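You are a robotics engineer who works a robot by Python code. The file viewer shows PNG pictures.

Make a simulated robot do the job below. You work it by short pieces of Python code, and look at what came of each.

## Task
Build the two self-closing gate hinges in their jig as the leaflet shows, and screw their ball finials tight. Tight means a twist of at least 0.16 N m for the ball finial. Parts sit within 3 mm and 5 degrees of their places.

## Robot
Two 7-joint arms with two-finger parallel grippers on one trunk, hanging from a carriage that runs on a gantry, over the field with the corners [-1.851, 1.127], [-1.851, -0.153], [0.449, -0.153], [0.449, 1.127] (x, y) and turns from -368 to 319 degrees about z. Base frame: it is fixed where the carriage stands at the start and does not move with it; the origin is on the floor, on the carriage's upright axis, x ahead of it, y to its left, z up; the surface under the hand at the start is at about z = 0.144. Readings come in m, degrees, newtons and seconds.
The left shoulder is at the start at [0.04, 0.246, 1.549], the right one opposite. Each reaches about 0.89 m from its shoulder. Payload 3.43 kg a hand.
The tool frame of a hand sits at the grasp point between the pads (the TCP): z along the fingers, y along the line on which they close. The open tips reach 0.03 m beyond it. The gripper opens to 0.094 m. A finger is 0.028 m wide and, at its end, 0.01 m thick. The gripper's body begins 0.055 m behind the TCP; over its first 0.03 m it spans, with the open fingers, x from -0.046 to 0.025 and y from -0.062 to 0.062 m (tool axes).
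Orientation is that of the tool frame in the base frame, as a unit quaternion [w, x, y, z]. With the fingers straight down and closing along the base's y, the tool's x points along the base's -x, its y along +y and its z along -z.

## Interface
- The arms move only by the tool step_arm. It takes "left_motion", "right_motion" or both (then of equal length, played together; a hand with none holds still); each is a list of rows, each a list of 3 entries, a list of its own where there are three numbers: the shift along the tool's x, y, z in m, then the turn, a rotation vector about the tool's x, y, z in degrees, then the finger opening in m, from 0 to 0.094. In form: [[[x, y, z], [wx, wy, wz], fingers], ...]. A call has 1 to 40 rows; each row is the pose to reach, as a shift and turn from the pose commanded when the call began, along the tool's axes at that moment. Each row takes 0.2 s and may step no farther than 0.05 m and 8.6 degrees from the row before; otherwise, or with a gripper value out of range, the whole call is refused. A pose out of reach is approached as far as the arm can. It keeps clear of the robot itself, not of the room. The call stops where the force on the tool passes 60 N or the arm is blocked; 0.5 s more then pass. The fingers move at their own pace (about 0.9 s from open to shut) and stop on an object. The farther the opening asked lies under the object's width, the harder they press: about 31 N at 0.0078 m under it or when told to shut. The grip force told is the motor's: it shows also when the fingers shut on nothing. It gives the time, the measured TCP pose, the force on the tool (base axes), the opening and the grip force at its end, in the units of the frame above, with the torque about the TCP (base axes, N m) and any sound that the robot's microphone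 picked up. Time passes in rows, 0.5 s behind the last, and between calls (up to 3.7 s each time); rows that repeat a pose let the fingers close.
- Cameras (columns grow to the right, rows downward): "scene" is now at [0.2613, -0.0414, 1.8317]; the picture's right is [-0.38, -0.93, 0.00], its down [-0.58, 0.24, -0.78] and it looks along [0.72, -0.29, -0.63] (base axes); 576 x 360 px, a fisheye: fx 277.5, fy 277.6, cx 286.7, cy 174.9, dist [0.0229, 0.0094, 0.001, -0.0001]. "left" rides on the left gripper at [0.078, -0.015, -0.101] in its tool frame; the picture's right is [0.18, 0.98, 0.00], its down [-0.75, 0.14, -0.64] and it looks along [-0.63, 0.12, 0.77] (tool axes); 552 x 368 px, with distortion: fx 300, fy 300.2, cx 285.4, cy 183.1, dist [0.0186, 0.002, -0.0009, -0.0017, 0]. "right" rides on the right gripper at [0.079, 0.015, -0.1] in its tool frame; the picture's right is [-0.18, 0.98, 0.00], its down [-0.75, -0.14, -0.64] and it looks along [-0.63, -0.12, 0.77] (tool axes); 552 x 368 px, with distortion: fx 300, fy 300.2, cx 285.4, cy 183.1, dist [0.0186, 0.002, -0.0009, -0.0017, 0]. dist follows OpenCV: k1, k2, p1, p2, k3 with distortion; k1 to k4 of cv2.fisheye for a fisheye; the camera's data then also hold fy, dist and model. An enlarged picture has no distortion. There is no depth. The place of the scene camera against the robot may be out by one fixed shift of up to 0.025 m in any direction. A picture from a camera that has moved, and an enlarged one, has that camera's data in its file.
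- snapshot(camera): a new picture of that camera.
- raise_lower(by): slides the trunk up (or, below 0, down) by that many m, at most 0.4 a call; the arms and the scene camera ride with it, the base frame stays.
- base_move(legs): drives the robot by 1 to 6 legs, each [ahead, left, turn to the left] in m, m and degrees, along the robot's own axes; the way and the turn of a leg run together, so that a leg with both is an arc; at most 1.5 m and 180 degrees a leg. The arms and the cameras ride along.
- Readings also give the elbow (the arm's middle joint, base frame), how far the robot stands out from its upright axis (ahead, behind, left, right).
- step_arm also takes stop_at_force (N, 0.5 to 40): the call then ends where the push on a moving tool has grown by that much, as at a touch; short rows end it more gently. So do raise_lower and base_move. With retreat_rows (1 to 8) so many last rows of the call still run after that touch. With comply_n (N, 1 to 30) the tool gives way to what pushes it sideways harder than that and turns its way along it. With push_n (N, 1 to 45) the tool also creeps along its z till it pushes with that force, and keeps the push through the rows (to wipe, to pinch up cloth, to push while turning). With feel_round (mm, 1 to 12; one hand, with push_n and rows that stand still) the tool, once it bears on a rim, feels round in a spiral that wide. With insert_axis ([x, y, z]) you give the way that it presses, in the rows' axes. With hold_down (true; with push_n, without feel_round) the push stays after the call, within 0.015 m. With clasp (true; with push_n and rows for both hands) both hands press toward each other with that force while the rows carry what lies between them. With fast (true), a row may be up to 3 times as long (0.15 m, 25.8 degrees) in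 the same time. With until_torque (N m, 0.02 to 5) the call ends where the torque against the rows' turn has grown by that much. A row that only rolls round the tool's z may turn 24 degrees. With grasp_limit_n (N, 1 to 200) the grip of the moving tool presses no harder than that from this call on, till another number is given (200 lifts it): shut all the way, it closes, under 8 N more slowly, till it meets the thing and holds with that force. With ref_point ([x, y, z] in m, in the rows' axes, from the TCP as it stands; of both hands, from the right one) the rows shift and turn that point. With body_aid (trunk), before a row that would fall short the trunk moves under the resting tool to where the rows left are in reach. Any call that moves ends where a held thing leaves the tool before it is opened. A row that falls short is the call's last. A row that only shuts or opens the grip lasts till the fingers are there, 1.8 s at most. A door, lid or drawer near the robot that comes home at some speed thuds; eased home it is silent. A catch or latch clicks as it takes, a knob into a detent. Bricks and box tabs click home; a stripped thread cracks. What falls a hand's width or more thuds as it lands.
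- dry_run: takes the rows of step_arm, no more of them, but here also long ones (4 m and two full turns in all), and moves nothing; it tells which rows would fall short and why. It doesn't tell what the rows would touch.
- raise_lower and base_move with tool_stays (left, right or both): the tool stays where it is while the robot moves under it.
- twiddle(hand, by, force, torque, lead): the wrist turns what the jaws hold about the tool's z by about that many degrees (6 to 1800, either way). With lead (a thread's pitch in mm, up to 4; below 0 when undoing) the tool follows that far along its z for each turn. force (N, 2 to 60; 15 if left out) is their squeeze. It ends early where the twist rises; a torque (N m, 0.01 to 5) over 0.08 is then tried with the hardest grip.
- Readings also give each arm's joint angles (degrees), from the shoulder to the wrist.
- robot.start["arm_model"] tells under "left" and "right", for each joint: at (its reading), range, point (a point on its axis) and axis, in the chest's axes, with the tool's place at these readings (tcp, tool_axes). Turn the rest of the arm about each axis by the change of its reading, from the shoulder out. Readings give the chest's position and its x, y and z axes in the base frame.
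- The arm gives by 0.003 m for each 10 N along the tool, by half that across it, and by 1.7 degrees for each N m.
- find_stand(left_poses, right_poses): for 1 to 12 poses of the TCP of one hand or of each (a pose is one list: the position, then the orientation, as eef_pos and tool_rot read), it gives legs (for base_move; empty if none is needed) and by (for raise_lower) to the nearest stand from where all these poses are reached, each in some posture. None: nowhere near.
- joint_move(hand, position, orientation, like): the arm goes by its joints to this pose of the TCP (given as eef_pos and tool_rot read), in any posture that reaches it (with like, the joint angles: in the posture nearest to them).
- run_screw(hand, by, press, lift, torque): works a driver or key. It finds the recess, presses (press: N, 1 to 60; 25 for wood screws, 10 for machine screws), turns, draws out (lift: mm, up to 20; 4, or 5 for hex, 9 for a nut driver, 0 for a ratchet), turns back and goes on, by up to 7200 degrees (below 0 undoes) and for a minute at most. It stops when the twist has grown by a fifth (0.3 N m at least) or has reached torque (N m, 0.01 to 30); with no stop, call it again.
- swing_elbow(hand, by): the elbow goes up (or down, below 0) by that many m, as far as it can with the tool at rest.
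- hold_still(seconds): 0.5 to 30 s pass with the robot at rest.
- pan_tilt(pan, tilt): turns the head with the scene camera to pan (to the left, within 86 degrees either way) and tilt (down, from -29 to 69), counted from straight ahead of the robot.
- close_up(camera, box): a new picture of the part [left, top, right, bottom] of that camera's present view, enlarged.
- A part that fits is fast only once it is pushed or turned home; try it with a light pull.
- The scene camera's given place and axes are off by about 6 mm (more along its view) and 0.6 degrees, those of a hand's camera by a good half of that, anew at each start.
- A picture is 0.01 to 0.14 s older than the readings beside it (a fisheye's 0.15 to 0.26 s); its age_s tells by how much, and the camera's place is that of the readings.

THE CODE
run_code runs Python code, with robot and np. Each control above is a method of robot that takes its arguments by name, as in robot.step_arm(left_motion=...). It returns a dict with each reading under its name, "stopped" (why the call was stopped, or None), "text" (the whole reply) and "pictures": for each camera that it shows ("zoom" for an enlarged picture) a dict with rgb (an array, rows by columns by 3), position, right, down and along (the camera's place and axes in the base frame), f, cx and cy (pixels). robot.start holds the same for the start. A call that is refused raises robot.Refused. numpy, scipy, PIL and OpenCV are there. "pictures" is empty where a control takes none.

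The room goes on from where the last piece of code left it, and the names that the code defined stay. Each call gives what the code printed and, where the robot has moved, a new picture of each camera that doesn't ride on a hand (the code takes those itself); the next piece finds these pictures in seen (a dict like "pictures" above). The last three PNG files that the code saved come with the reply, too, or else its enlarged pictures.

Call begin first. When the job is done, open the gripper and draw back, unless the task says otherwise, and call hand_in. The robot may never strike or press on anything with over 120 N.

Request:
begin()

```text
The code runs in /workdir/runs/start0.
time: 0.0
left_eef_pos: [0.2533, 0.1967, 1.1065]
left_tool_rot: [-0.001, 0.0, 1.0, 0.0]
left_contact_force: [0.3, 0.1, 0.1]
left_torque: [-0.04, 0.0, 0.01]
left_finger_gap: 0.0938
left_finger_force: 0.0
left_joint angles: [-28.3, 6.8, -12.0, 133.3, 0.7, -104.2, 13.2]
left_elbow: [-0.095, 0.281, 1.2385]
right_eef_pos: [0.553, -0.0727, 1.0428]
right_tool_rot: [0.0, -0.001, 1.0, 0.0]
right_contact_force: [-1.2, -0.4, -0.6]
right_torque: [-0.05, 0.02, 0.0]
right_finger_gap: 0.0942
right_finger_force: 0.0
right_joint angles: [25.6, -8.0, -16.0, 64.0, -5.8, -90.7, 23.7]
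right_elbow: [0.2094, -0.1902, 1.2581]
trunk travel left (down, up): [-0.702, 0.079]
robot x, y, heading: [0.0008, -0.0004, 0.0]
stands out: [0.603, 0.163, 0.34, 0.311]
chest position: [0.0002, -0.0001, 1.5481]
chest axes: [[1.0, 0.0, 0.0], [0.0, 1.0, 0.0], [0.0, 0.0, 1.0]]
head pan, tilt: [-22.2, 39.1]
at 0 s; pictures: scene
```

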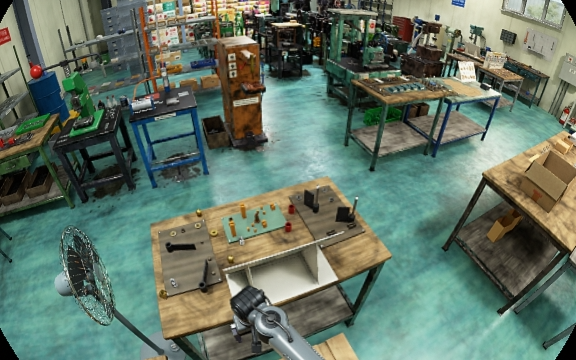

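```python
import time
from PIL import Image
print(robot.start.keys())
print(robot.start['arm_model'])
p=robot.start['pictures']['scene']
print({k:v for k,v in p.items() if k!='rgb'})
r=robot.close_up(camera='scene',box=[140,170,400,340])
print(r['text'])
print({k:v for k,v in r['pictures']['zoom'].items() if k!='rgb'})
```

```text
dict_keys(['stopped', 'text', 'time', 'left_eef_pos', 'left_tool_rot', 'left_contact_force', 'left_torque', 'left_finger_gap', 'left_finger_force', 'left_joint angles', 'left_elbow', 'right_eef_pos', 'right_tool_rot', 'right_contact_force', 'right_torque', 'right_finger_gap', 'right_finger_force', 'right_joint angles', 'right_elbow', 'trunk travel left (down, up)', 'robot x, y, heading', 'stands out', 'chest position', 'chest axes', 'head pan, tilt', 'pictures', 'arm_model'])
{'left': {'at': [-28.34, 6.79, -12.04, 133.29, 0.66, -104.22, 13.15], 'range': [[-66.0, 170.0], [-23.0, 147.0], [-147.0, 147.0], [2.0, 144.0], [-84.0, 84.0], [-115.0, 115.0], [-172.0, 172.0]], 'point': [[0.04, 0.1732, 0.0], [0.04, 0.2462, 0.0], [-0.0079, 0.2582, -0.0888], [-0.0931, 0.2798, -0.3113], [0.1808, 0.2124, -0.2721], [0.2545, 0.1952, -0.2529], [0.2545, 0.1952, -0.3079]], 'axis': [[0.0, -1.0, 0.0], [0.8802, 0.0, -0.4746], [0.4713, -0.1183, 0.874], [-0.2385, -0.9711, -0.0029], [-0.2392, 0.0559, 0.9694], [-0.2276, -0.9738, 0.0], [0.0, 0.0, 1.0]], 'slides': [False, False, False, False, False, False, False], 'tcp': [0.2545, 0.1952, -0.4429], 'tool_axes': [[-1.0, 0.0, 0.0], [0.0, 1.0, 0.0], [0.0, 0.0, -1.0]]}, 'right': {'at': [25.57, -8.01, -16.03, 63.96, -5.77, -90.67, 23.66], 'range': [[-66.0, 170.0], [-23.0, 147.0], [-147.0, 147.0], [2.0, 144.0], [-84.0, 84.0], [-115.0, 115.0], [-172.0, 172.0]], 'point': [[0.04, -0.1732, 0.0], [0.04, -0.2462, 0.0], [0.0834, -0.232,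 -0.0908], [0.2114, -0.1904, -0.2886], [0.4811, -0.1034, -0.3165], [0.5527, -0.072, -0.3156], [0.5527, -0.072, -0.3706]], 'axis': [[0.0, -1.0, 0.0], [-0.9021, 0.0, -0.4316], [0.4274, 0.1393, -0.8933], [0.3069, -0.9517, -0.0016], [0.0107, 0.0051, -0.9999], [0.4011, -0.916, -0.0004], [-0.0001, 0.0004, -1.0]], 'slides': [False, False, False, False, False, False, False], 'tcp': [0.5527, -0.072, -0.5056], 'tool_axes': [[-1.0, 0.0002, 0.0001], [0.0002, 1.0, 0.0004], [-0.0001, 0.0004, -1.0]]}}
{'position': array([ 0.2613, -0.0414,  1.8317]), 'right': array([-0.3781, -0.9258,  0.    ]), 'down': array([-0.5844,  0.2387, -0.7756]), 'along': array([ 0.718 , -0.2932, -0.6313]), 'f': 277.5, 'cx': 286.7, 'cy': 174.9, 'fy': 277.6, 'dist': array([ 0.0229,  0.0094,  0.001 , -0.0001]), 'model': 'fisheye', 'age_s': 0.227}
1.81 times; it has an f, cx and cy of its own
{'position': array([ 0.2613, -0.0414,  1.8317]), 'right': array([-0.3781, -0.9258,  0.    ]), 'down': array([-0.5844,  0.2387, -0.7756]), 'along': array([ 0.718 , -0.2932, -0.6313]), 'f': 501.9, 'cx': 330.9, 'cy': 106.5, 'age_s': 0.227}
at 0 s; pictures: 002_zoom.png
```

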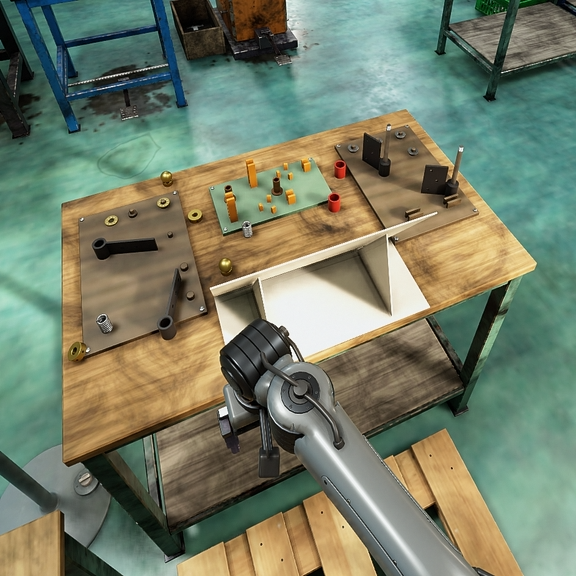

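```python
def sv(a,name):
    Image.fromarray(np.asarray(a).astype(np.uint8)).save(name)
for c in ['left','right']:
    r=robot.snapshot(camera=c)
    p=r['pictures'][c]
    print({k:v for k,v in p.items() if k!='rgb'})
    sv(p['rgb'],c+'.png')
r=robot.close_up(camera='scene',box=[210,180,370,280])
sv(r['pictures']['zoom']['rgb'],'z.png')
```

```text
{'position': array([0.1781, 0.1797, 1.207 ]), 'right': array([-1.841e-01,  9.829e-01, -1.000e-04]), 'down': array([0.7535, 0.1413, 0.6421]), 'along': array([ 0.6311,  0.1181, -0.7666]), 'f': 300.0, 'cx': 285.4, 'cy': 183.1, 'fy': 300.2, 'dist': array([ 0.0186,  0.002 , -0.0009, -0.0017,  0.    ]), 'model': 'radial', 'age_s': 0.04}
{'position': array([ 0.4761, -0.0568,  1.142 ]), 'right': array([ 1.830e-01,  9.831e-01, -4.000e-04]), 'down': array([ 0.7536, -0.14  ,  0.6422]), 'along': array([ 0.6312, -0.1178, -0.7665]), 'f': 300.0, 'cx': 285.4, 'cy': 183.1, 'fy': 300.2, 'dist': array([ 0.0186,  0.002 , -0.0009, -0.0017,  0.    ]), 'model': 'radial', 'age_s': 0.04}
at 0 s; pictures: left.png, right.png, z.png
```

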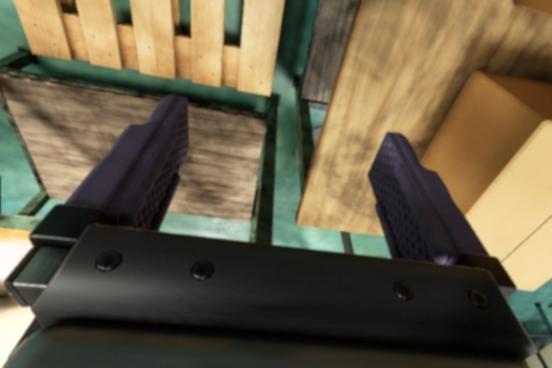

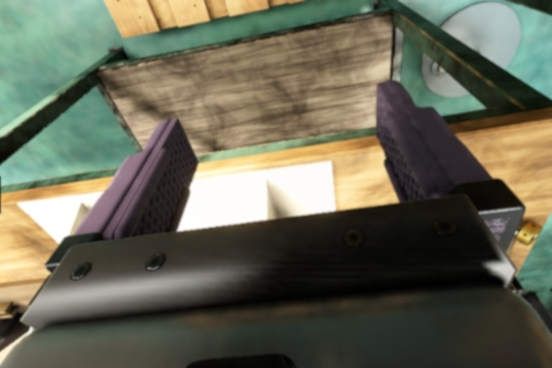

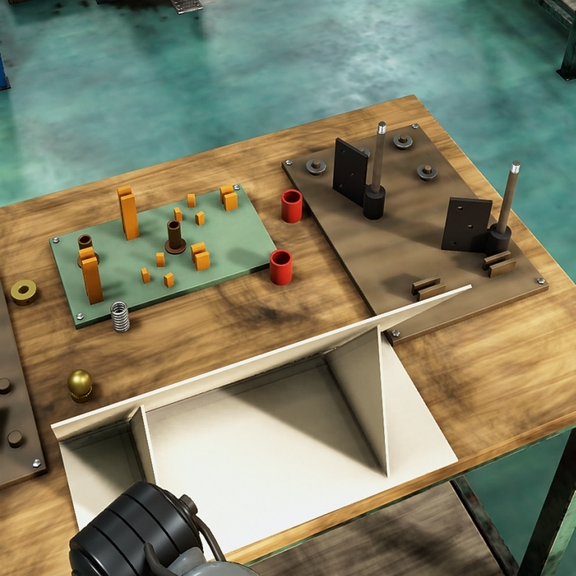

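```python
import cv2
from scipy.spatial.transform import Rotation as Rot
np.set_printoptions(precision=4,suppress=True)
def ray(p,u,v):
    f=p['f']; fy=p.get('fy',f)
    if 'dist' in p and p.get('dist') is not None:
        K=np.array([[f,0,p['cx']],[0,fy,p['cy']],[0,0,1.]])
        pt=np.array([[[u,v]]],float)
        if p.get('model')=='fisheye':
            x,y=cv2.fisheye.undistortPoints(pt,K,np.array(p['dist'],float))[0,0]
        else:
            x,y=cv2.undistortPoints(pt,K,np.array(p['dist'],float))[0,0]
    else:
        x=(u-p['cx'])/f; y=(v-p['cy'])/fy
    d=x*np.array(p['right'])+y*np.array(p['down'])+np.array(p['along'])
    return np.array(p['position'],float),d/np.linalg.norm(d)
def onz(p,u,v,z):
    o,d=ray(p,u,v); return o+d*(z-o[2])/d[2]
def proj(p,X):
    X=np.atleast_2d(X)-np.array(p['position'])
    c=np.stack([X@p['right'],X@p['down'],X@p['along']],1)
    f=p['f']; fy=p.get('fy',f)
    K=np.array([[f,0,p['cx']],[0,fy,p['cy']],[0,0,1.]])
    if 'dist' in p and p.get('dist') is not None:
        if p.get('model')=='fisheye':
            uv=cv2.fisheye.projectPoints(c[:,None,:],np.zeros(3),np.zeros(3),K,np.array(p['dist'],float))[0][:,0]
        else:
            uv=cv2.projectPoints(c,np.zeros(3),np.zeros(3),K,np.array(p['dist'],float))[0][:,0]
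    else:
        uv=np.stack([f*c[:,0]/c[:,2]+p['cx'],fy*c[:,1]/c[:,2]+p['cy']],1)
    return uv if len(uv)>1 else uv[0]
def tri(obs):
    A=np.zeros((3,3));b=np.zeros(3);rs=[]
    for p,u,v in obs:
        o,d=ray(p,u,v);M=np.eye(3)-np.outer(d,d);A+=M;b+=M@o;rs.append((o,M))
    X=np.linalg.solve(A,b)
    return X,[round(float(np.linalg.norm(M@(X-o))),4) for o,M in rs]
Z1=r['pictures']['zoom']
PR=p
print(tri([(Z1,458,461),(PR,17,201)]))
S0=robot.start['pictures']['scene']
for z in [0.8,0.85,0.9]:
    print(z,[onz(S0,u,v,z) for u,v in [(151,225),(329,177),(391,255),(163,336)]])
```

```text
(array([ 0.6766, -0.4318,  0.8662]), [0.0047, 0.0047])
0.8 [array([1.32  , 0.2855, 0.8   ]), array([ 1.3226, -0.7433,  0.8   ]), array([ 0.7155, -0.7434,  0.8   ]), array([0.7128, 0.2835, 0.8   ])]
0.85 [array([1.2687, 0.2697, 0.85  ]), array([ 1.2712, -0.7093,  0.85  ]), array([ 0.6935, -0.7094,  0.85  ]), array([0.691 , 0.2678, 0.85  ])]
0.9 [array([1.2174, 0.2539, 0.9   ]), array([ 1.2197, -0.6753,  0.9   ]), array([ 0.6715, -0.6754,  0.9   ]), array([0.6691, 0.252 , 0.9   ])]
at 0 s; pictures: none, as the robot has not moved
```

```python
ST={}
def upd(r):
    for k,v in r.items():
        if k not in('pictures','text'): ST[k]=v
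    return r
upd(robot.start)
def q2R(q): return Rot.from_quat([q[1],q[2],q[3],q[0]]).as_matrix()
def R2q(R):
    q=Rot.from_matrix(R).as_quat(); return [float(q[3]),float(q[0]),float(q[1]),float(q[2])]
def pose(h): return np.array(ST[h+'_eef_pos'],float),q2R(ST[h+'_tool_rot'])
GAP={'left':0.094,'right':0.094}
def Rdown(yaw=0,tilt=0):
    # yaw 0: tool x = -X, y=+Y ; tilt>0: fingers lean toward the tool's -x
    R0=np.array([[-1,0,0],[0,1,0],[0,0,-1.]])
    return Rot.from_euler('z',yaw,degrees=True).as_matrix()@R0@Rot.from_euler('y',-tilt,degrees=True).as_matrix()
def rows_to(h,P,R=None,gap=None,step=0.03,astep=7,minrows=1):
    p0,R0=pose(h)
    if R is None: R=R0
    if P is None: P=p0
    g=GAP[h] if gap is None else gap
    d=R0.T@(np.array(P,float)-p0); w=Rot.from_matrix(R0.T@R).as_rotvec(degrees=True)
    n=max(minrows,int(np.ceil(np.linalg.norm(d)/step)),int(np.ceil(np.linalg.norm(w)/astep)))
    return [[(d*i/n).tolist(),(w*i/n).tolist(),float(g)] for i in range(1,n+1)]
def brief(h):
    p,R=pose(h)
    print(h,'pos',p,'z',R[:,2],'y',R[:,1],'F',ST[h+'_contact_force'],'T',ST[h+'_torque'],'gap',ST[h+'_finger_gap'],'gf',ST[h+'_finger_force'],'J',ST[h+'_joint angles'],'stopped',ST.get('stopped'))
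def step(h,rows,**kw):
    r=upd(robot.step_arm(**{h+'_motion':rows},**kw)); GAP[h]=rows[-1][2]; return r
def goto(h,P,R=None,gap=None,step_=0.03,astep=7,quiet=False,minrows=1,**kw):
    rows=rows_to(h,P,R,gap,step_,astep,minrows)
    assert len(rows)<=40,len(rows)
    r=step(h,rows,**kw)
    if not quiet: brief(h)
    return r
def dry(h,P,R=None):
    r=robot.dry_run(**{h+'_motion':rows_to(h,P,R,None,0.05,8)}); print(r['text']); return r
def snap(c,name=None):
    p=robot.snapshot(camera=c)['pictures'][c]
    if name: sv(p['rgb'],name)
    return p
def zoom(c,box,name=None):
    p=robot.close_up(camera=c,box=[float(b) for b in box])['pictures']['zoom']
    if name: sv(p['rgb'],name)
    return p
r=goto('right',[0.45,-0.15,1.25])
print(r['text'])
for n,(u,v) in dict(post1=(175,250),post2=(88,262),red1=(291,215),red2=(281,277),pinA=(373,215),pinB=(497,250),spring=(121,328),ball=(80,395),brass=(24,295),st1=(458,461),st2=(387,340)).items():
    print(n,onz(Z1,u,v,0.87))
```

```text
right pos [ 0.4485 -0.1493  1.2512] z [ 0.  0. -1.] y [-0.002  1.     0.   ] F [-0.5, -0.3, 0.4] T [0.01, -0.01, 0.02] gap 0.0942 gf 0.0 J [97.3, 33.1, -105.1, 108.0, -77.5, 2.3, 164.4] stopped None
time: 4.6
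left_eef_pos: [0.2529, 0.1969, 1.1066]
left_tool_rot: [-0.001, 0.0, 1.0, 0.0]
left_contact_force: [0.0, 0.7, -0.9]
left_torque: [-0.01, 0.02, 0.02]
left_finger_gap: 0.0938
left_finger_force: 0.0
left_joint angles: [-28.3, 6.8, -12.1, 133.3, 0.8, -104.2, 13.1]
left_elbow: [-0.095, 0.281, 1.2385]
right_eef_pos: [0.4485, -0.1493, 1.2512]
right_tool_rot: [0.0, -0.001, 1.0, 0.0]
right_contact_force: [-0.5, -0.3, 0.4]
right_torque: [0.01, -0.01, 0.02]
right_finger_gap: 0.0942
right_finger_force: 0.0
right_joint angles: [97.3, 33.1, -105.1, 108.0, -77.5, 2.3, 164.4]
right_elbow: [0.3401, -0.4069, 1.5772]
right joints allow a turn about the tool's z of: [10.0, -350.0]
trunk travel left (down, up): [-0.702, 0.079]
robot x, y, heading: [0.0008, -0.0004, 0.0]
stands out: [0.498, 0.164, 0.34, 0.477]
chest position: [0.0001, -0.0, 1.5481]
chest axes: [[1.0, 0.0, -0.0002], [0.0, 1.0, 0.0001], [0.0002, -0.0001, 1.0]]
head pan, tilt: [-22.2, 39.1]
post1 [ 1.0882 -0.2325  0.87  ]
post2 [ 1.1121 -0.1185  0.87  ]
red1 [ 1.0881 -0.4031  0.87  ]
red2 [ 0.9911 -0.3476  0.87  ]
pinA [ 1.0445 -0.51    0.87  ]
pinB [ 0.9234 -0.6362  0.87  ]
spring [ 0.9919 -0.1319  0.87  ]
ball [ 0.9181 -0.0631  0.87  ]
brass [ 1.0892 -0.0292  0.87  ]
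st1 [ 0.6799 -0.4296  0.87  ]
st2 [ 0.8505 -0.4309  0.87  ]
at 5 s; pictures: scene
```

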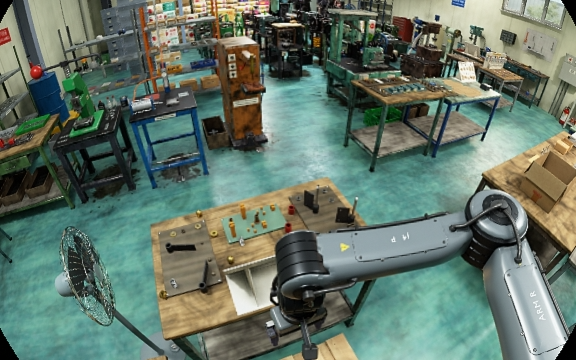

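```python
r=upd(robot.raise_lower(by=0.07)); 
r=upd(robot.base_move(legs=[[0.25,-0.15,0]])); print(r['text'])
r=upd(robot.pan_tilt(pan=0,tilt=62))
S1=snap('scene','s.png')
print({k:v for k,v in S1.items() if k!='rgb'})
```

```text
time: 8.2
left_eef_pos: [0.5028, 0.0466, 1.1758]
left_tool_rot: [-0.001, 0.0, 1.0, 0.0]
left_contact_force: [-0.1, -0.3, -0.1]
left_torque: [-0.01, -0.02, 0.01]
left_finger_gap: 0.0938
left_finger_force: 0.1
left_joint angles: [-28.3, 6.9, -12.1, 133.2, 0.8, -104.1, 13.1]
left_elbow: [0.1552, 0.1301, 1.3084]
right_eef_pos: [0.6975, -0.2974, 1.3203]
right_tool_rot: [0.0, -0.001, 1.0, 0.0]
right_contact_force: [0.6, -0.9, -0.4]
right_torque: [-0.05, 0.02, 0.04]
right_finger_gap: 0.0942
right_finger_force: 0.0
right_joint angles: [97.4, 32.9, -105.3, 107.9, -77.3, 2.5, 164.5]
right_elbow: [0.5876, -0.5549, 1.6478]
trunk travel left (down, up): [-0.772, 0.009]
robot x, y, heading: [0.2468, -0.1457, -0.1]
stands out: [0.498, 0.163, 0.341, 0.477]
chest position: [0.2485, -0.1479, 1.6184]
chest axes: [[1.0, 0.0, 0.0001], [0.0, 1.0, 0.0], [-0.0001, 0.0, 1.0]]
head pan, tilt: [-22.2, 39.1]
{'position': array([ 0.488 , -0.1492,  1.8638]), 'right': array([ 0.0008, -1.    ,  0.    ]), 'down': array([-0.8834, -0.0007, -0.4687]), 'along': array([ 0.4687,  0.0004, -0.8834]), 'f': 277.5, 'cx': 286.7, 'cy': 174.9, 'fy': 277.6, 'dist': array([ 0.0229,  0.0094,  0.001 , -0.0001]), 'model': 'fisheye', 'age_s': 0.226}
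at 10 s; pictures: scene, s.png
```

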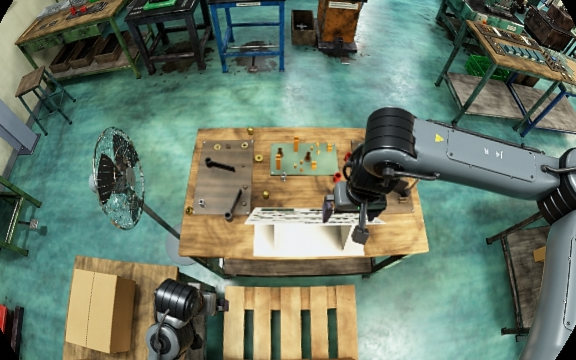

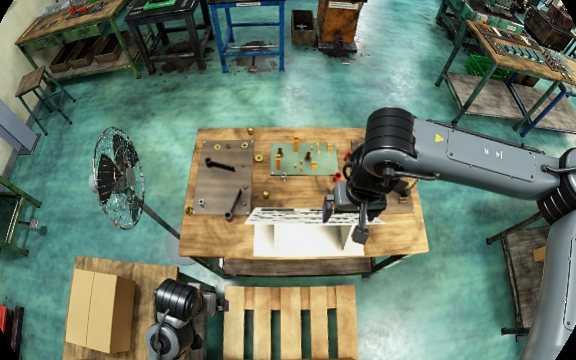

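```python
Z2=zoom('scene',[180,110,400,270],'z.png')
```

```text
at 10 s; pictures: z.png
```

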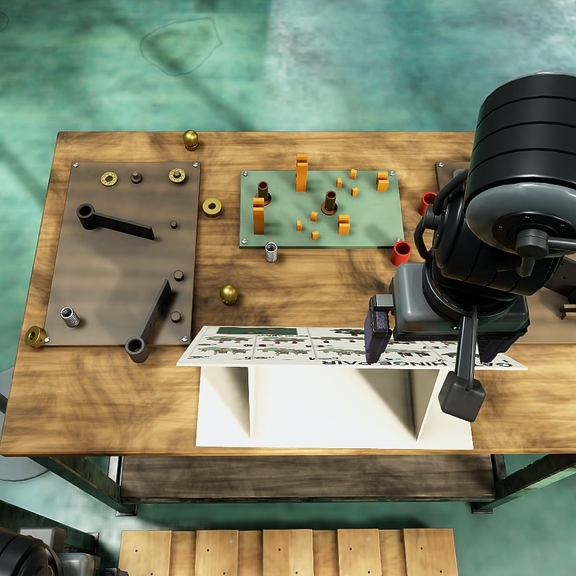

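```python
pairs=dict(topL=((52,425),(177,364)),topR=((470,287),(527,369)),baseR=((458,461),(472,449)),post1top=((175,222),(330,194)),post2top=((86,238),(263,186)),jigFL=((51,238),(241,170)),jigNL=((76,323),(239,246)),jigFR=((241,184),(398,170)),ball=((80,381),(228,293)),red2top=((281,257),(402,248)),orangeTop=((124,189),(302,157)),spring=((120,307),(271,246)))
for n,(a,b) in pairs.items(): print(n,tri([(Z1,*a),(Z2,*b)]))
print(onz(Z2,203,327,0.87),onz(Z2,197,446,0.865))
```

```text
topL (array([ 0.7301, -0.03  ,  1.1162]), [0.001, 0.001])
topR (array([ 0.7257, -0.4377,  1.1123]), [0.0016, 0.0016])
baseR (array([ 0.6829, -0.433 ,  0.8627]), [0.0005, 0.0005])
post1top (array([ 1.0813, -0.2346,  0.9315]), [0.0001, 0.0001])
post2top (array([ 1.0994, -0.1219,  0.929 ]), [0.0013, 0.0013])
jigFL (array([ 1.168 , -0.0814,  0.8752]), [0.0003, 0.0003])
jigNL (array([ 1.0101, -0.082 ,  0.8825]), [0.0011, 0.0011])
jigFR (array([ 1.1772, -0.3638,  0.8637]), [0.0024, 0.0024])
ball (array([ 0.9191, -0.0677,  0.8941]), [0.0011, 0.0011])
red2top (array([ 0.9945, -0.3499,  0.905 ]), [0.0009, 0.0009])
orangeTop (array([ 1.14  , -0.1865,  0.9554]), [0.0019, 0.0019])
spring (array([ 1.0016, -0.1365,  0.8978]), [0.0003, 0.0003])
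[ 0.8701 -0.029   0.87  ] [ 0.6862 -0.0296  0.865 ]
at 10 s; pictures: none, as the robot has not moved
```

```python
from scipy.optimize import least_squares
AM=robot.start['arm_model']
def fk(h,J,chest=None):
    m=AM[h]; R=np.eye(3); t=np.zeros(3); pts=[]
    for i in range(7):
        p=np.array(m['point'][i]); a=np.array(m['axis'][i]); a=a/np.linalg.norm(a)
        pts.append(R@p+t)
        Ri=Rot.from_rotvec(a*np.radians(J[i]-m['at'][i])).as_matrix()
        t=R@(p-Ri@p)+t; R=R@Ri
    P=R@np.array(m['tcp'])+t; RT=R@np.array(m['tool_axes']).T
    if chest is None: chest=(np.array(ST['chest position']),np.array(ST['chest axes']).T)
    c,C=chest
    return C@P+c,C@RT,np.array([C@q+c for q in pts])
for h in ['left','right']:
    P,R,pts=fk(h,ST[h+'_joint angles']); print(P,pose(h)[0],Rot.from_matrix(R.T@pose(h)[1]).as_rotvec(degrees=True),pts[3],ST[h+'_elbow'])
def chest_at(x,y,z,hd): return (np.array([x,y,z]),Rot.from_euler('z',hd,degrees=True).as_matrix())
def ik(h,P,R,J0,chest=None,w=0.0003,wc=0.0):
    rg=np.array(AM[h]['range']); J0=np.clip(np.array(J0,float),rg[:,0]+1,rg[:,1]-1)
    mid=rg.mean(1); half=(rg[:,1]-rg[:,0])/2
    def f(J):
        p,r,_=fk(h,J,chest)
        return np.r_[p-P,0.2*Rot.from_matrix(R.T@r).as_rotvec(),w*np.radians(J-J0),wc*((J-mid)/half)**3]
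    s=least_squares(f,J0,bounds=(rg[:,0],rg[:,1]),max_nfev=60)
    e=f(s.x)
    return s.x,np.linalg.norm(e[:6])
def margin(h,J):
    rg=np.array(AM[h]['range']); return np.minimum(J-rg[:,0],rg[:,1]-J)
def iks(h,P,R,chest=None,n=14,seed=0):
    rg=np.array(AM[h]['range']); g=np.random.default_rng(seed); out=[]
    for i in range(n):
        J,e=ik(h,np.array(P,float),R,g.uniform(rg[:,0],rg[:,1])*0.8,chest,w=0.00005,wc=0.001)
        if e<0.002 and not any(np.abs(J-o[0]).max()<12 for o in out):
            out.append((J,e,fk(h,J,chest)[2][3],margin(h,J).min()))
    return sorted(out,key=lambda o:-o[2][2])
def show(sol):
    for J,e,el,m in sol: print(np.round(J),'elbow',np.round(el,3),'margin',round(m))
t=time.time()
ch=chest_at(0.44,-0.15,1.6,0)
for h in ['left','right']:
    print(h); show(iks(h,[0.98,-0.23,1.22],Rdown(180,30),ch))
print(time.time()-t)
```

```text
[0.5039 0.0472 1.175 ] [0.5032 0.0463 1.1758] [ 0.0295  0.1691 -0.0186] [0.1561 0.1322 1.3071] [0.1552, 0.1301, 1.3084]
[ 0.6985 -0.2966  1.3205] [ 0.6979 -0.2973  1.3207] [ 0.09    0.0046 -0.1714] [ 0.5885 -0.5531  1.6489] [0.5871, -0.5537, 1.6505]
left
right
[  67.  -20.  -21.    2.   70. -115.  130.] elbow [ 0.779 -0.268  1.502] margin 0
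[  67.   -9.   24.    2.  -70. -114. -100.] elbow [ 0.8   -0.354  1.492] margin 0
2.3538150787353516
at 10 s; pictures: none, as the robot has not moved
```

```python
for z in [0.85,1.0,1.1]:
    print(z,[onz(S1,u,v,z) for u,v in [(76,256),(177,265),(76,268),(122,278),(135,282),(113,357)]])
for hd in [45,70,90]:
    ch=chest_at(0.445,-0.15,1.6,hd)
    print('hd',hd,'leaflet'); show(iks('right',[0.98,-0.23,1.22],Rdown(180,30),ch,n=10))
    for yaw in [0,90,180,270]:
        ch=chest_at(0.445,-0.15,1.5,hd)
        print('hd',hd,'jig',yaw); show(iks('right',[1.09,-0.2,0.93],Rdown(yaw,0),ch,n=6))
```

```text
0.85 [array([0.6245, 0.7708, 0.85  ]), array([0.6389, 0.2669, 0.85  ]), array([0.5721, 0.757 , 0.85  ]), array([0.563 , 0.5036, 0.85  ]), array([0.5546, 0.4402, 0.85  ]), array([0.2431, 0.5099, 0.85  ])]
1.0 [array([0.6043, 0.6347, 1.    ]), array([0.6166, 0.2054, 1.    ]), array([0.5596, 0.6229, 1.    ]), array([0.5519, 0.407 , 1.    ]), array([0.5448, 0.353 , 1.    ]), array([0.2794, 0.4124, 1.    ])]
1.1 [array([0.5908, 0.5439, 1.1   ]), array([0.6017, 0.1643, 1.1   ]), array([0.5513, 0.5335, 1.1   ]), array([0.5445, 0.3426, 1.1   ]), array([0.5382, 0.2948, 1.1   ]), array([0.3035, 0.3474, 1.1   ])]
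hd 45 leaflet
[-55. 124.   6. 101. -41.  39. -12.] elbow [ 0.969 -0.368  1.685] margin 11
[104.   9. 134.  99.  60.  33.  36.] elbow [ 0.931 -0.118  1.661] margin 13
[  92.   74. -119.   96.  -76.   25.  -27.] elbow [ 0.958 -0.435  1.589] margin 8
hd 45 jig 0
[ 34.  56. -59.  66. -61. -17. 132.] elbow [ 0.929 -0.391  1.334] margin 23
[  62.   -4.  108.   66.   61.  -18. -107.] elbow [ 0.863 -0.092  1.334] margin 19
[  9.   9.  35.  73. -30. -85.  39.] elbow [ 0.753 -0.292  1.176] margin 30
hd 45 jig 90
[ 73.   3. 129.  70.  49.  -4. 148.] elbow [ 0.9   -0.099  1.385] margin 18
[ 44.  58. -77.  68. -56. -11.  48.] elbow [ 0.944 -0.384  1.358] margin 28
[ 24.  51. -38.  64. -67. -27.  34.] elbow [ 0.907 -0.394  1.303] margin 17
[  24.    0.   38.   64.   67.  -74. -147.] elbow [ 0.777 -0.197  1.202] margin 17
[ 10.  12.  34.  71. -45. -84. -36.] elbow [ 0.767 -0.302  1.182] margin 31
hd 45 jig 180
[ 69.  -0. 121.  68.  54.  -9.  64.] elbow [ 0.886 -0.094  1.365] margin 23
[ 39.  57. -68.  67. -59. -14. -45.] elbow [ 0.936 -0.388  1.346] margin 25
[  10.   16.   32.   68.  -57.  -81. -113.] elbow [ 0.784 -0.314  1.189] margin 27
hd 45 jig 270
[ 65.  -3. 112.  67.  59. -14. -20.] elbow [ 0.871 -0.092  1.344] margin 20
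[  36.   57.  -63.   66.  -60.  -16. -137.] elbow [ 0.933 -0.39   1.34 ] margin 24
[  9.   6.  33.  76.  -5. -87. 106.] elbow [ 0.74  -0.278  1.173] margin 28
hd 70 leaflet
[-21. 121. -62. 112.  -8.  37.  -8.] elbow [ 0.998 -0.237  1.738] margin 26
[134.  50. 123. 112.  21.  36.   4.] elbow [ 1.002 -0.145  1.725] margin 24
[ 12. 114. -75. 111. -35.  34. -19.] elbow [ 0.986 -0.321  1.712] margin 33
[115.  42. 122. 110.  46.  32.  14.] elbow [ 0.997 -0.076  1.682] margin 25
hd 70 jig 0
[-38.  51.  23.  79. -62. -25. 123.] elbow [ 0.911 -0.385  1.323] margin 22
[  58.   21.  125.   79.   63.  -25. -123.] elbow [ 0.912 -0.011  1.32 ] margin 21
[ -1.   5.  76.  83. -41. -87.  35.] elbow [ 0.746 -0.213  1.165] margin 28
hd 70 jig 90
[ -1.  87. -64.  86. -25.   1.  68.] elbow [ 1.011 -0.299  1.453] margin 58
[160.  94. 137.  85. -27.   0.  67.] elbow [ 1.008 -0.306  1.45 ] margin 10
[-41.  56.  18.  80. -58. -20.  37.] elbow [ 0.927 -0.384  1.344] margin 25
[ -1.   5.  76.  83. -43. -87. -54.] elbow [ 0.747 -0.214  1.165] margin 28
[  0.   2.  72.  87.  -7. -88. -84.] elbow [ 0.73  -0.199  1.162] margin 25
hd 70 jig 180
[-12.  86. -52.  86. -26.   1. -23.] elbow [ 1.01  -0.303  1.451] margin 54
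[160.  94. 137.  85. -27.   0. -23.] elbow [ 1.008 -0.306  1.45 ] margin 10
[-42.  60.  14.  81. -55. -17. -49.] elbow [ 0.939 -0.381  1.359] margin 24
[  -2.    8.   76.   80.  -59.  -85. -127.] elbow [ 0.763 -0.228  1.169] margin 25
hd 70 jig 270
[   1.   87.  -66.   86.  -25.    1. -112.] elbow [ 1.011 -0.299  1.453] margin 58
[ 160.   94.  137.   85.  -27.    0. -113.] elbow [ 1.008 -0.306  1.45 ] margin 10
[ 54.  19. 121.  78.  66. -29. -30.] elbow [ 0.9   -0.013  1.305] margin 18
[ -0.   3.  75.  85. -30. -88. 115.] elbow [ 0.738 -0.207  1.163] margin 26
hd 90 leaflet
[  41.  127. -123.  109.  -26.   37.  -27.] elbow [ 0.978 -0.242  1.727] margin 20
[ -19.  113. -103.  108.   29.   36.   -3.] elbow [ 1.015 -0.083  1.702] margin 34
[128.  68.  96. 107.  50.  32.   6.] elbow [ 1.018 -0.033  1.656] margin 34
hd 90 jig 0
[-48.  22.  61.  75. -69. -35. 101.] elbow [ 0.844 -0.324  1.284] margin 15
[  1.   7.  97.  81.  44. -87. -51.] elbow [ 0.761 -0.106  1.167] margin 28
hd 90 jig 90
[140.  91. 114.  85.  16.   5.  91.] elbow [ 1.03  -0.122  1.466] margin 30
[-17.  89. -90.  85.  17.   4.  91.] elbow [ 1.03  -0.12   1.466] margin 49
[-47.  22.  62.  75. -70. -35.  10.] elbow [ 0.842 -0.323  1.282] margin 14
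[ -4.   5. 108.  81. -44. -87. -64.] elbow [ 0.753 -0.144  1.167] margin 28
[ -2.   4. 107.  84. -26. -88. -81.] elbow [ 0.743 -0.132  1.164] margin 27
hd 90 jig 180
[140.  91. 114.  85.  16.   5.   1.] elbow [ 1.03  -0.122  1.466] margin 30
[-18.  89. -89.  85.  17.   5.   1.] elbow [ 1.03  -0.12   1.466] margin 48
[-48.  22.  61.  75. -69. -35. -79.] elbow [ 0.844 -0.324  1.284] margin 15
[  -9.    8.  107.   77.  -63.  -84. -134.] elbow [ 0.769 -0.168  1.174] margin 21
hd 90 jig 270
[140.  91. 114.  85.  16.   5. -89.] elbow [ 1.03  -0.122  1.466] margin 30
[-17.  89. -89.  85.  17.   5. -89.] elbow [ 1.03  -0.12   1.466] margin 49
[ -59.   31.   47.   78.  -60.  -20. -157.] elbow [ 0.884 -0.339  1.339] margin 7
at 10 s; pictures: none, as the robot has not moved
```

```python
print(tri([(S0,62,285),(S1,97,183)]))
def base_to(x,y,hd=None,**kw):
    bx,by,bh=ST['robot x, y, heading']
    legs=[]
    if hd is not None and abs(hd-bh)>0.5:
        legs.append([0,0,float(hd-bh)]); bh=hd
    c,s=np.cos(np.radians(bh)),np.sin(np.radians(bh))
    dx,dy=x-bx,y-by
    if np.hypot(dx,dy)>0.003: legs.append([float(c*dx+s*dy),float(-s*dx+c*dy),0])
    r=upd(robot.base_move(legs=legs,**kw)); print(ST['robot x, y, heading'],ST['chest position'],r['stopped']); return r
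r=base_to(0.44,-0.145,70)
r=upd(robot.pan_tilt(pan=-75,tilt=62)); print(r['text'])
```

```text
(array([0.9101, 0.6242, 1.0002]), [0.0031, 0.0031])
[0.4377, -0.1456, 69.9] [0.439, -0.1458, 1.6191] None
time: 16.2
left_eef_pos: [0.3433, 0.1598, 1.1754]
left_tool_rot: [0.0, -0.572, 0.82, 0.0]
left_contact_force: [0.0, 0.9, 0.5]
left_torque: [-0.01, -0.04, -0.01]
left_finger_gap: 0.0938
left_finger_force: 0.0
left_joint angles: [-28.3, 6.9, -12.1, 133.2, 0.8, -104.1, 13.1]
left_elbow: [0.1456, -0.139, 1.3082]
right_eef_pos: [0.7335, 0.2245, 1.3217]
right_tool_rot: [0.0, -0.572, 0.82, 0.0]
right_contact_force: [0.3, 0.7, 0.2]
right_torque: [0.03, 0.0, -0.03]
right_finger_gap: 0.0942
right_finger_force: 0.0
right_joint angles: [97.4, 32.9, -105.3, 107.9, -77.3, 2.5, 164.5]
right_elbow: [0.937, 0.033, 1.65]
trunk travel left (down, up): [-0.772, 0.009]
robot x, y, heading: [0.4404, -0.1437, 69.8]
stands out: [0.498, 0.163, 0.341, 0.477]
chest position: [0.4395, -0.1459, 1.619]
chest axes: [[0.3429, 0.9394, 0.0], [-0.9394, 0.3429, 0.0], [0.0, 0.0, 1.0]]
head pan, tilt: [-75.0, 62.1]
at 16 s; pictures: scene
```

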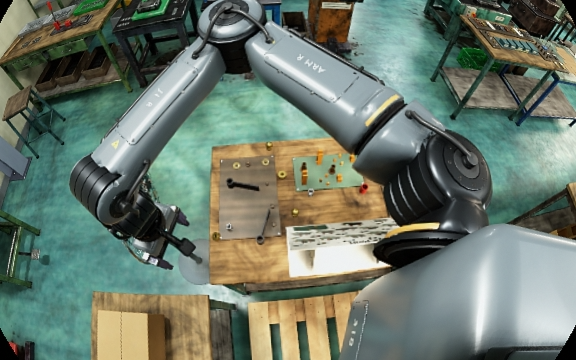

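```python
def jmove(h,P,R,like=None):
    kw={} if like is None else dict(like=[float(x) for x in like])
    r=upd(robot.joint_move(hand=h,position=[float(x) for x in P],orientation=R2q(R),**kw)); brief(h); print('elbow',ST[h+'_elbow'],'chest',ST['chest position']); return r
P=np.array([1.02,-0.2,1.27]);R=Rdown(180,25)
J,e=ik('right',P,R,[12,114,-75,111,-35,34,-19]);print(J,e)
r=jmove('right',P,R,J)
H1=snap('right','h.png')
```

```text
[ 11.8238 116.867  -66.9739 108.4773 -40.3342  34.9828 -18.0398] 1.512863692036942e-07
right pos [ 1.0207 -0.1997  1.2697] z [-0.4273  0.0043 -0.9041] y [-0.0028 -1.     -0.0035] F [-0.5, 0.6, 0.6] T [-0.02, 0.01, 0.0] gap 0.0942 gf 0.1 J [11.5, 117.0, -67.0, 108.4, -39.9, 35.5, -17.9] stopped None
elbow [0.9754, -0.3097, 1.7474] chest [0.4396, -0.1457, 1.6179]
at 21 s; pictures: scene, h.png
```

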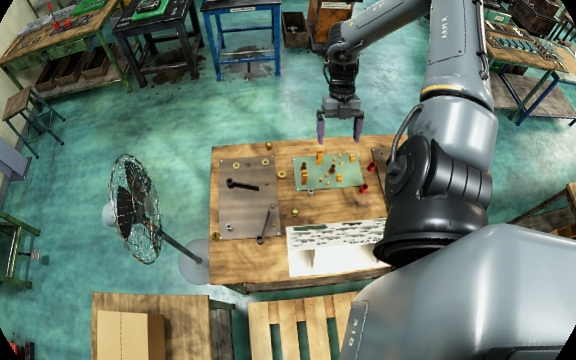

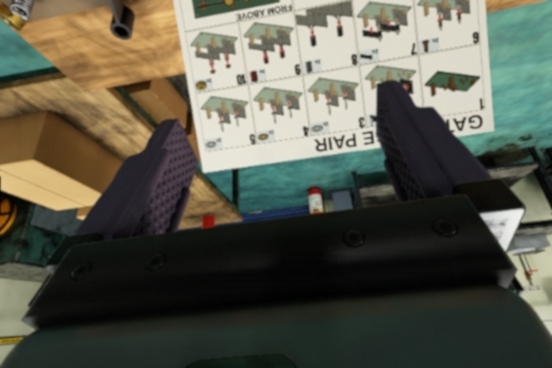

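```python
CAMT={'right':np.array([0.079,0.015,-0.1]),'left':np.array([0.078,-0.015,-0.101])}
R=Rdown(180,28); P=np.array([1.12,-0.265,1.22])-R@CAMT['right']
r=goto('right',P,R); print(ST['right_elbow'])
H1=snap('right'); sv(H1['rgb'][::-1,::-1],'h.png')
z=zoom('right',[130,0,480,220]); sv(z['rgb'][::-1,::-1],'z.png')
```

```text
right pos [ 1.0035 -0.2509  1.1687] z [-0.4641 -0.0048 -0.8857] y [ 0.0048 -1.      0.0029] F [0.1, 0.1, 0.3] T [-0.03, -0.02, 0.0] gap 0.0942 gf 0.0 J [7.6, 104.6, -76.8, 98.9, -30.9, 32.0, -22.5] stopped None
[1.0027, -0.3087, 1.6751]
at 22 s; pictures: scene, h.png, z.png
```

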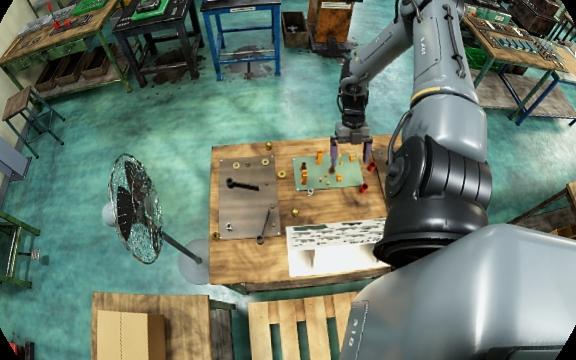

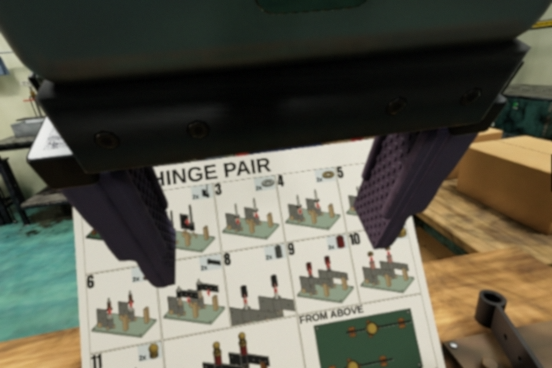

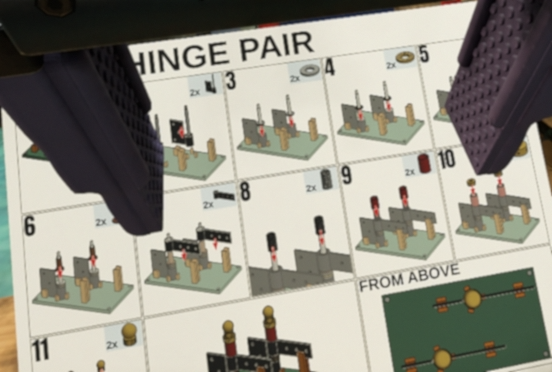

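```python
LT=np.array([0.728,-0.437,1.115]); LU=np.array([0,1.,0]); LV=np.array([0.87-0.728,0,0.865-1.115]); LVlen=np.linalg.norm(LV); LV/=LVlen
print(LVlen)
def rect(p,u0,v0,u1,v1,s):
    W=int((u1-u0)*s);Hh=int((v1-v0)*s)
    src=proj(p,np.array([LT+LU*u+LV*v for u,v in [(u0,v0),(u1,v0),(u1,v1),(u0,v1)]]))
    M=cv2.getPerspectiveTransform(src.astype(np.float32),np.float32([[0,0],[W,0],[W,Hh],[0,Hh]]))
    return cv2.warpPerspective(np.asarray(p['rgb']),M,(W,Hh),flags=cv2.INTER_CUBIC)
def leafzoom(c,u0,v0,u1,v1,s):
    p=snap(c)
    uv=proj(p,np.array([LT+LU*u+LV*v for u,v in [(u0,v0),(u1,v0),(u1,v1),(u0,v1)]]))
    Hh,W=p['rgb'].shape[:2]
    box=[max(0,uv[:,0].min()),max(0,uv[:,1].min()),min(W,uv[:,0].max()),min(Hh,uv[:,1].max())]
    z=zoom(c,box)
    return rect(z,u0,v0,u1,v1,s)
im=leafzoom('right',-0.01,-0.01,0.42,0.3,2000); sv(im,'a.png')
im=leafzoom('right',0.16,0.025,0.33,0.125,6000); sv(im,'b.png')
im=leafzoom('right',0.16,0.115,0.33,0.215,6000); sv(im,'c.png')
```

```text
0.2875134779449478
at 22 s; pictures: a.png, b.png, c.png
```

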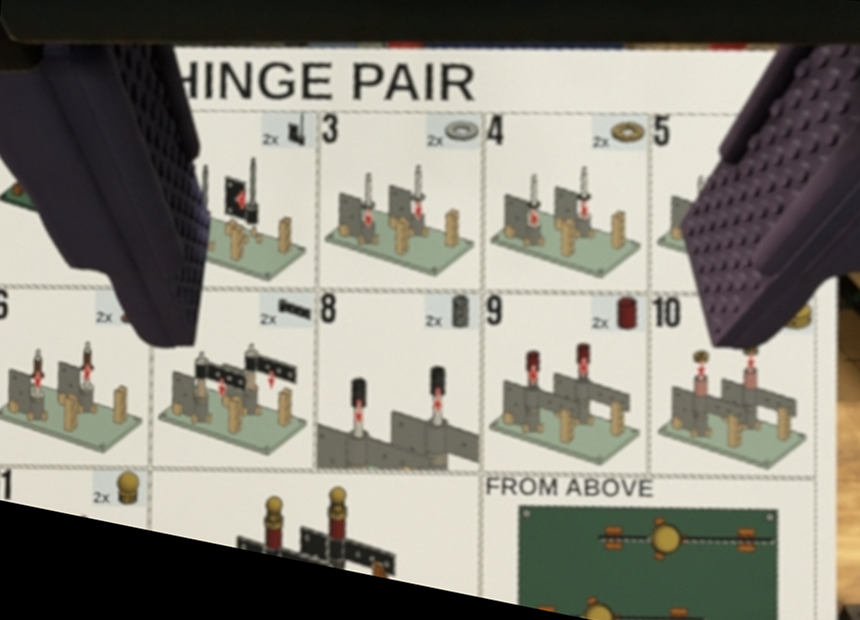

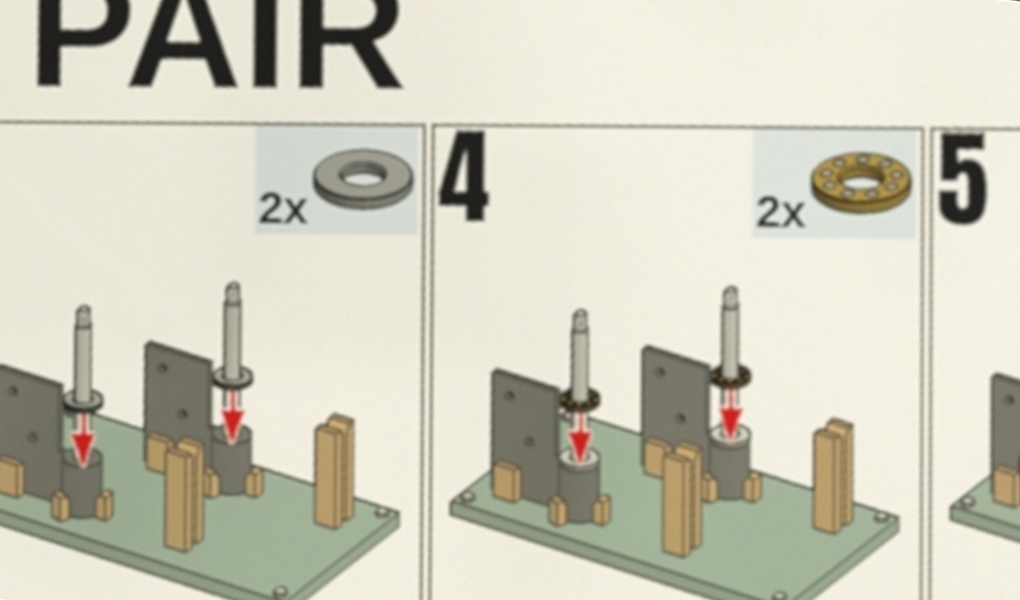

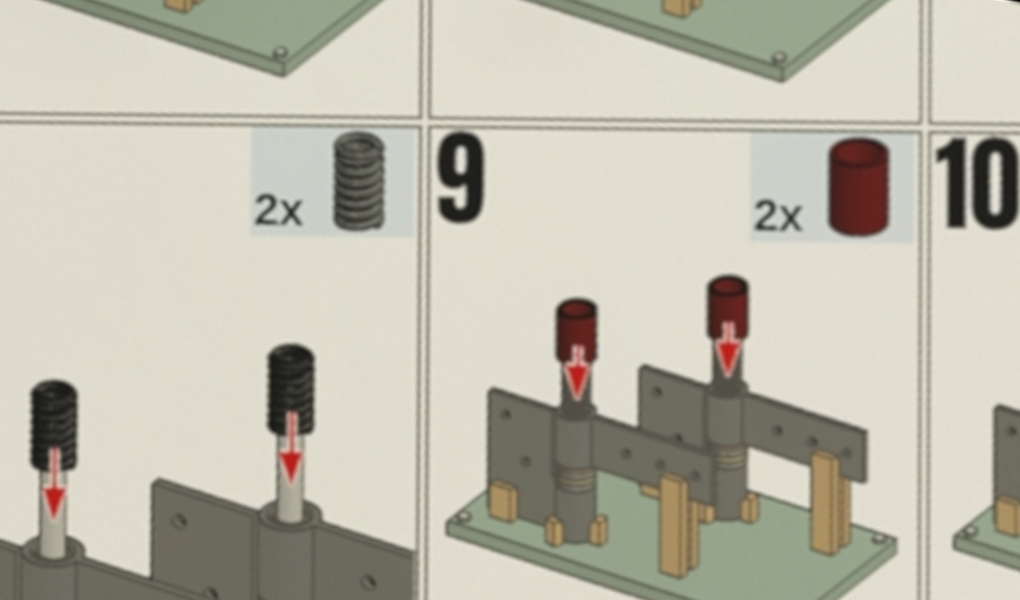

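```python
R=Rdown(180,33); P=np.array([1.11,-0.36,1.21])-R@CAMT['right']
r=goto('right',P,R); print(ST['right_elbow'])
im=leafzoom('right',-0.03,-0.01,0.42,0.33,2000); sv(im,'a.png')
im=leafzoom('right',-0.025,0.04,0.155,0.14,6000); sv(im,'b.png')
im=leafzoom('right',-0.025,0.13,0.155,0.23,6000); sv(im,'c.png')
```

```text
right pos [ 0.989  -0.3438  1.1689] z [-0.5466  0.0025 -0.8374] y [-0.0025 -1.     -0.0013] F [0.2, -0.1, 0.0] T [0.03, 0.0, 0.01] gap 0.0942 gf 0.1 J [3.6, 104.7, -89.3, 93.3, -19.3, 41.9, -27.6] stopped None
[0.998, -0.3113, 1.6734]
at 24 s; pictures: scene, a.png, b.png, c.png
```

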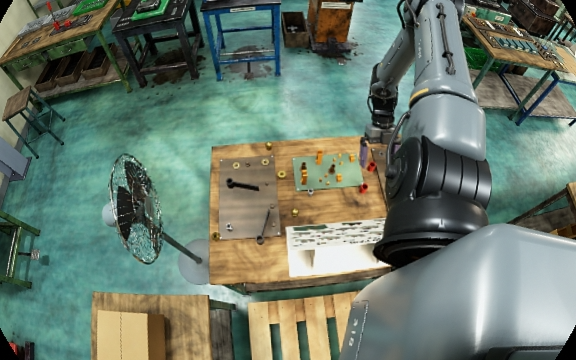

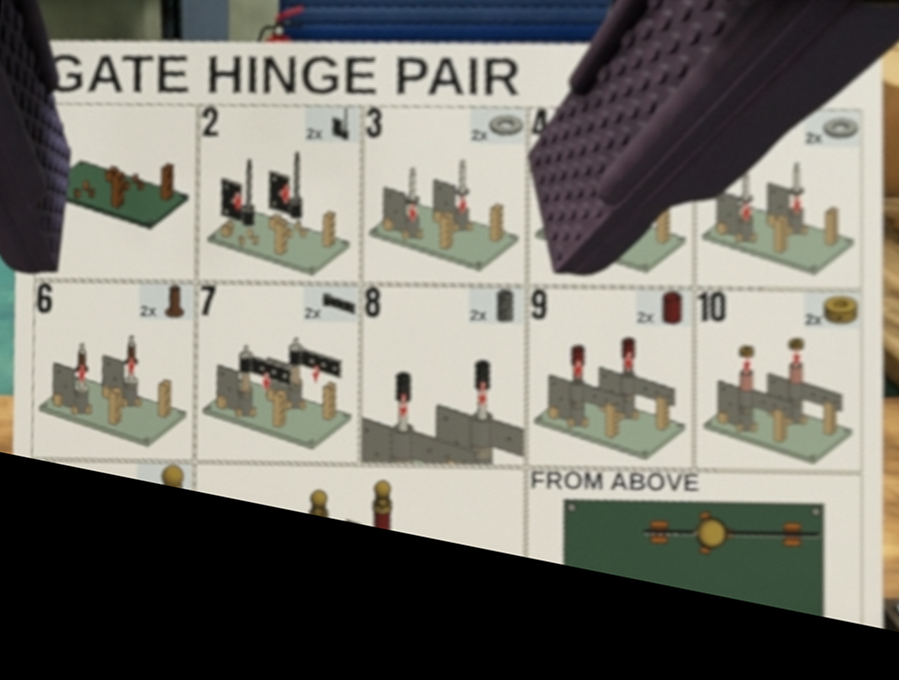

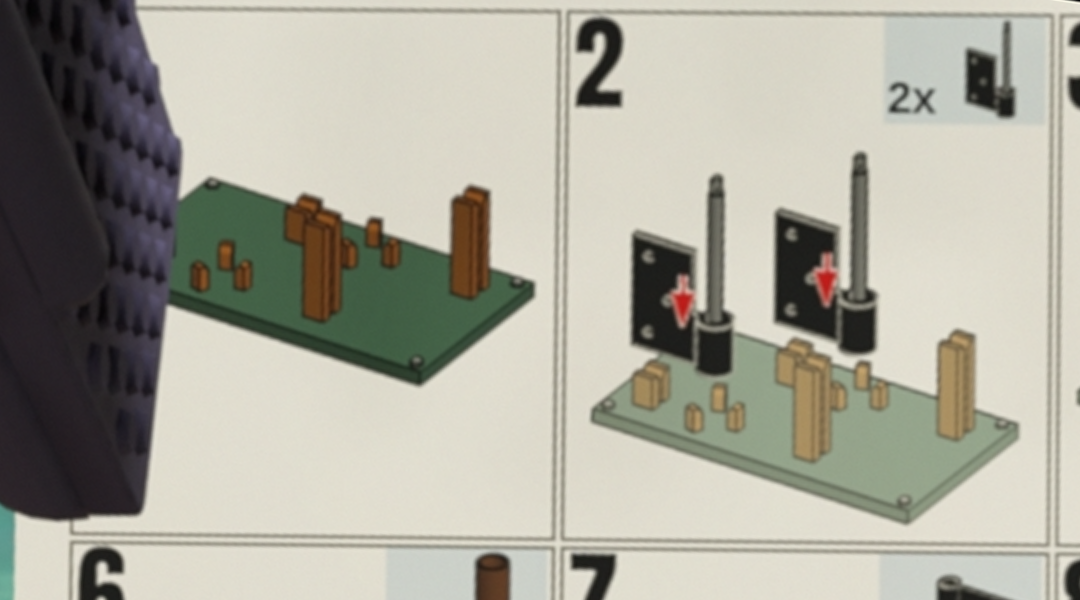

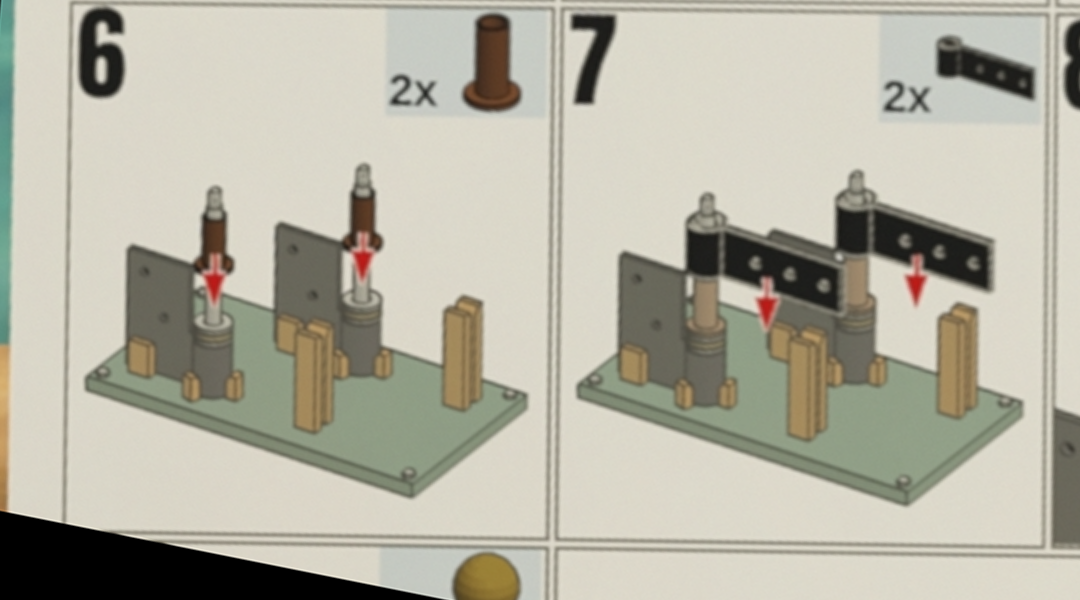

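```python
R=Rdown(180,33); P=np.array([1.11,-0.16,1.21])-R@CAMT['right']
r=goto('right',P,R); print(ST['right_elbow'])
im=leafzoom('right',0.305,0.04,0.41,0.14,8000); sv(im,'b.png')
im=leafzoom('right',0.305,0.13,0.41,0.23,8000); sv(im,'c.png')
```

```text
right pos [ 0.9874 -0.1471  1.1703] z [-0.5482  0.0011 -0.8363] y [-0.0038 -1.      0.0011] F [0.4, -0.7, -0.1] T [0.0, -0.04, 0.0] gap 0.0942 gf 0.0 J [9.9, 94.9, -59.7, 95.4, -51.1, 32.1, -20.5] stopped None
[1.0121, -0.292, 1.6233]
at 25 s; pictures: scene, b.png, c.png
```

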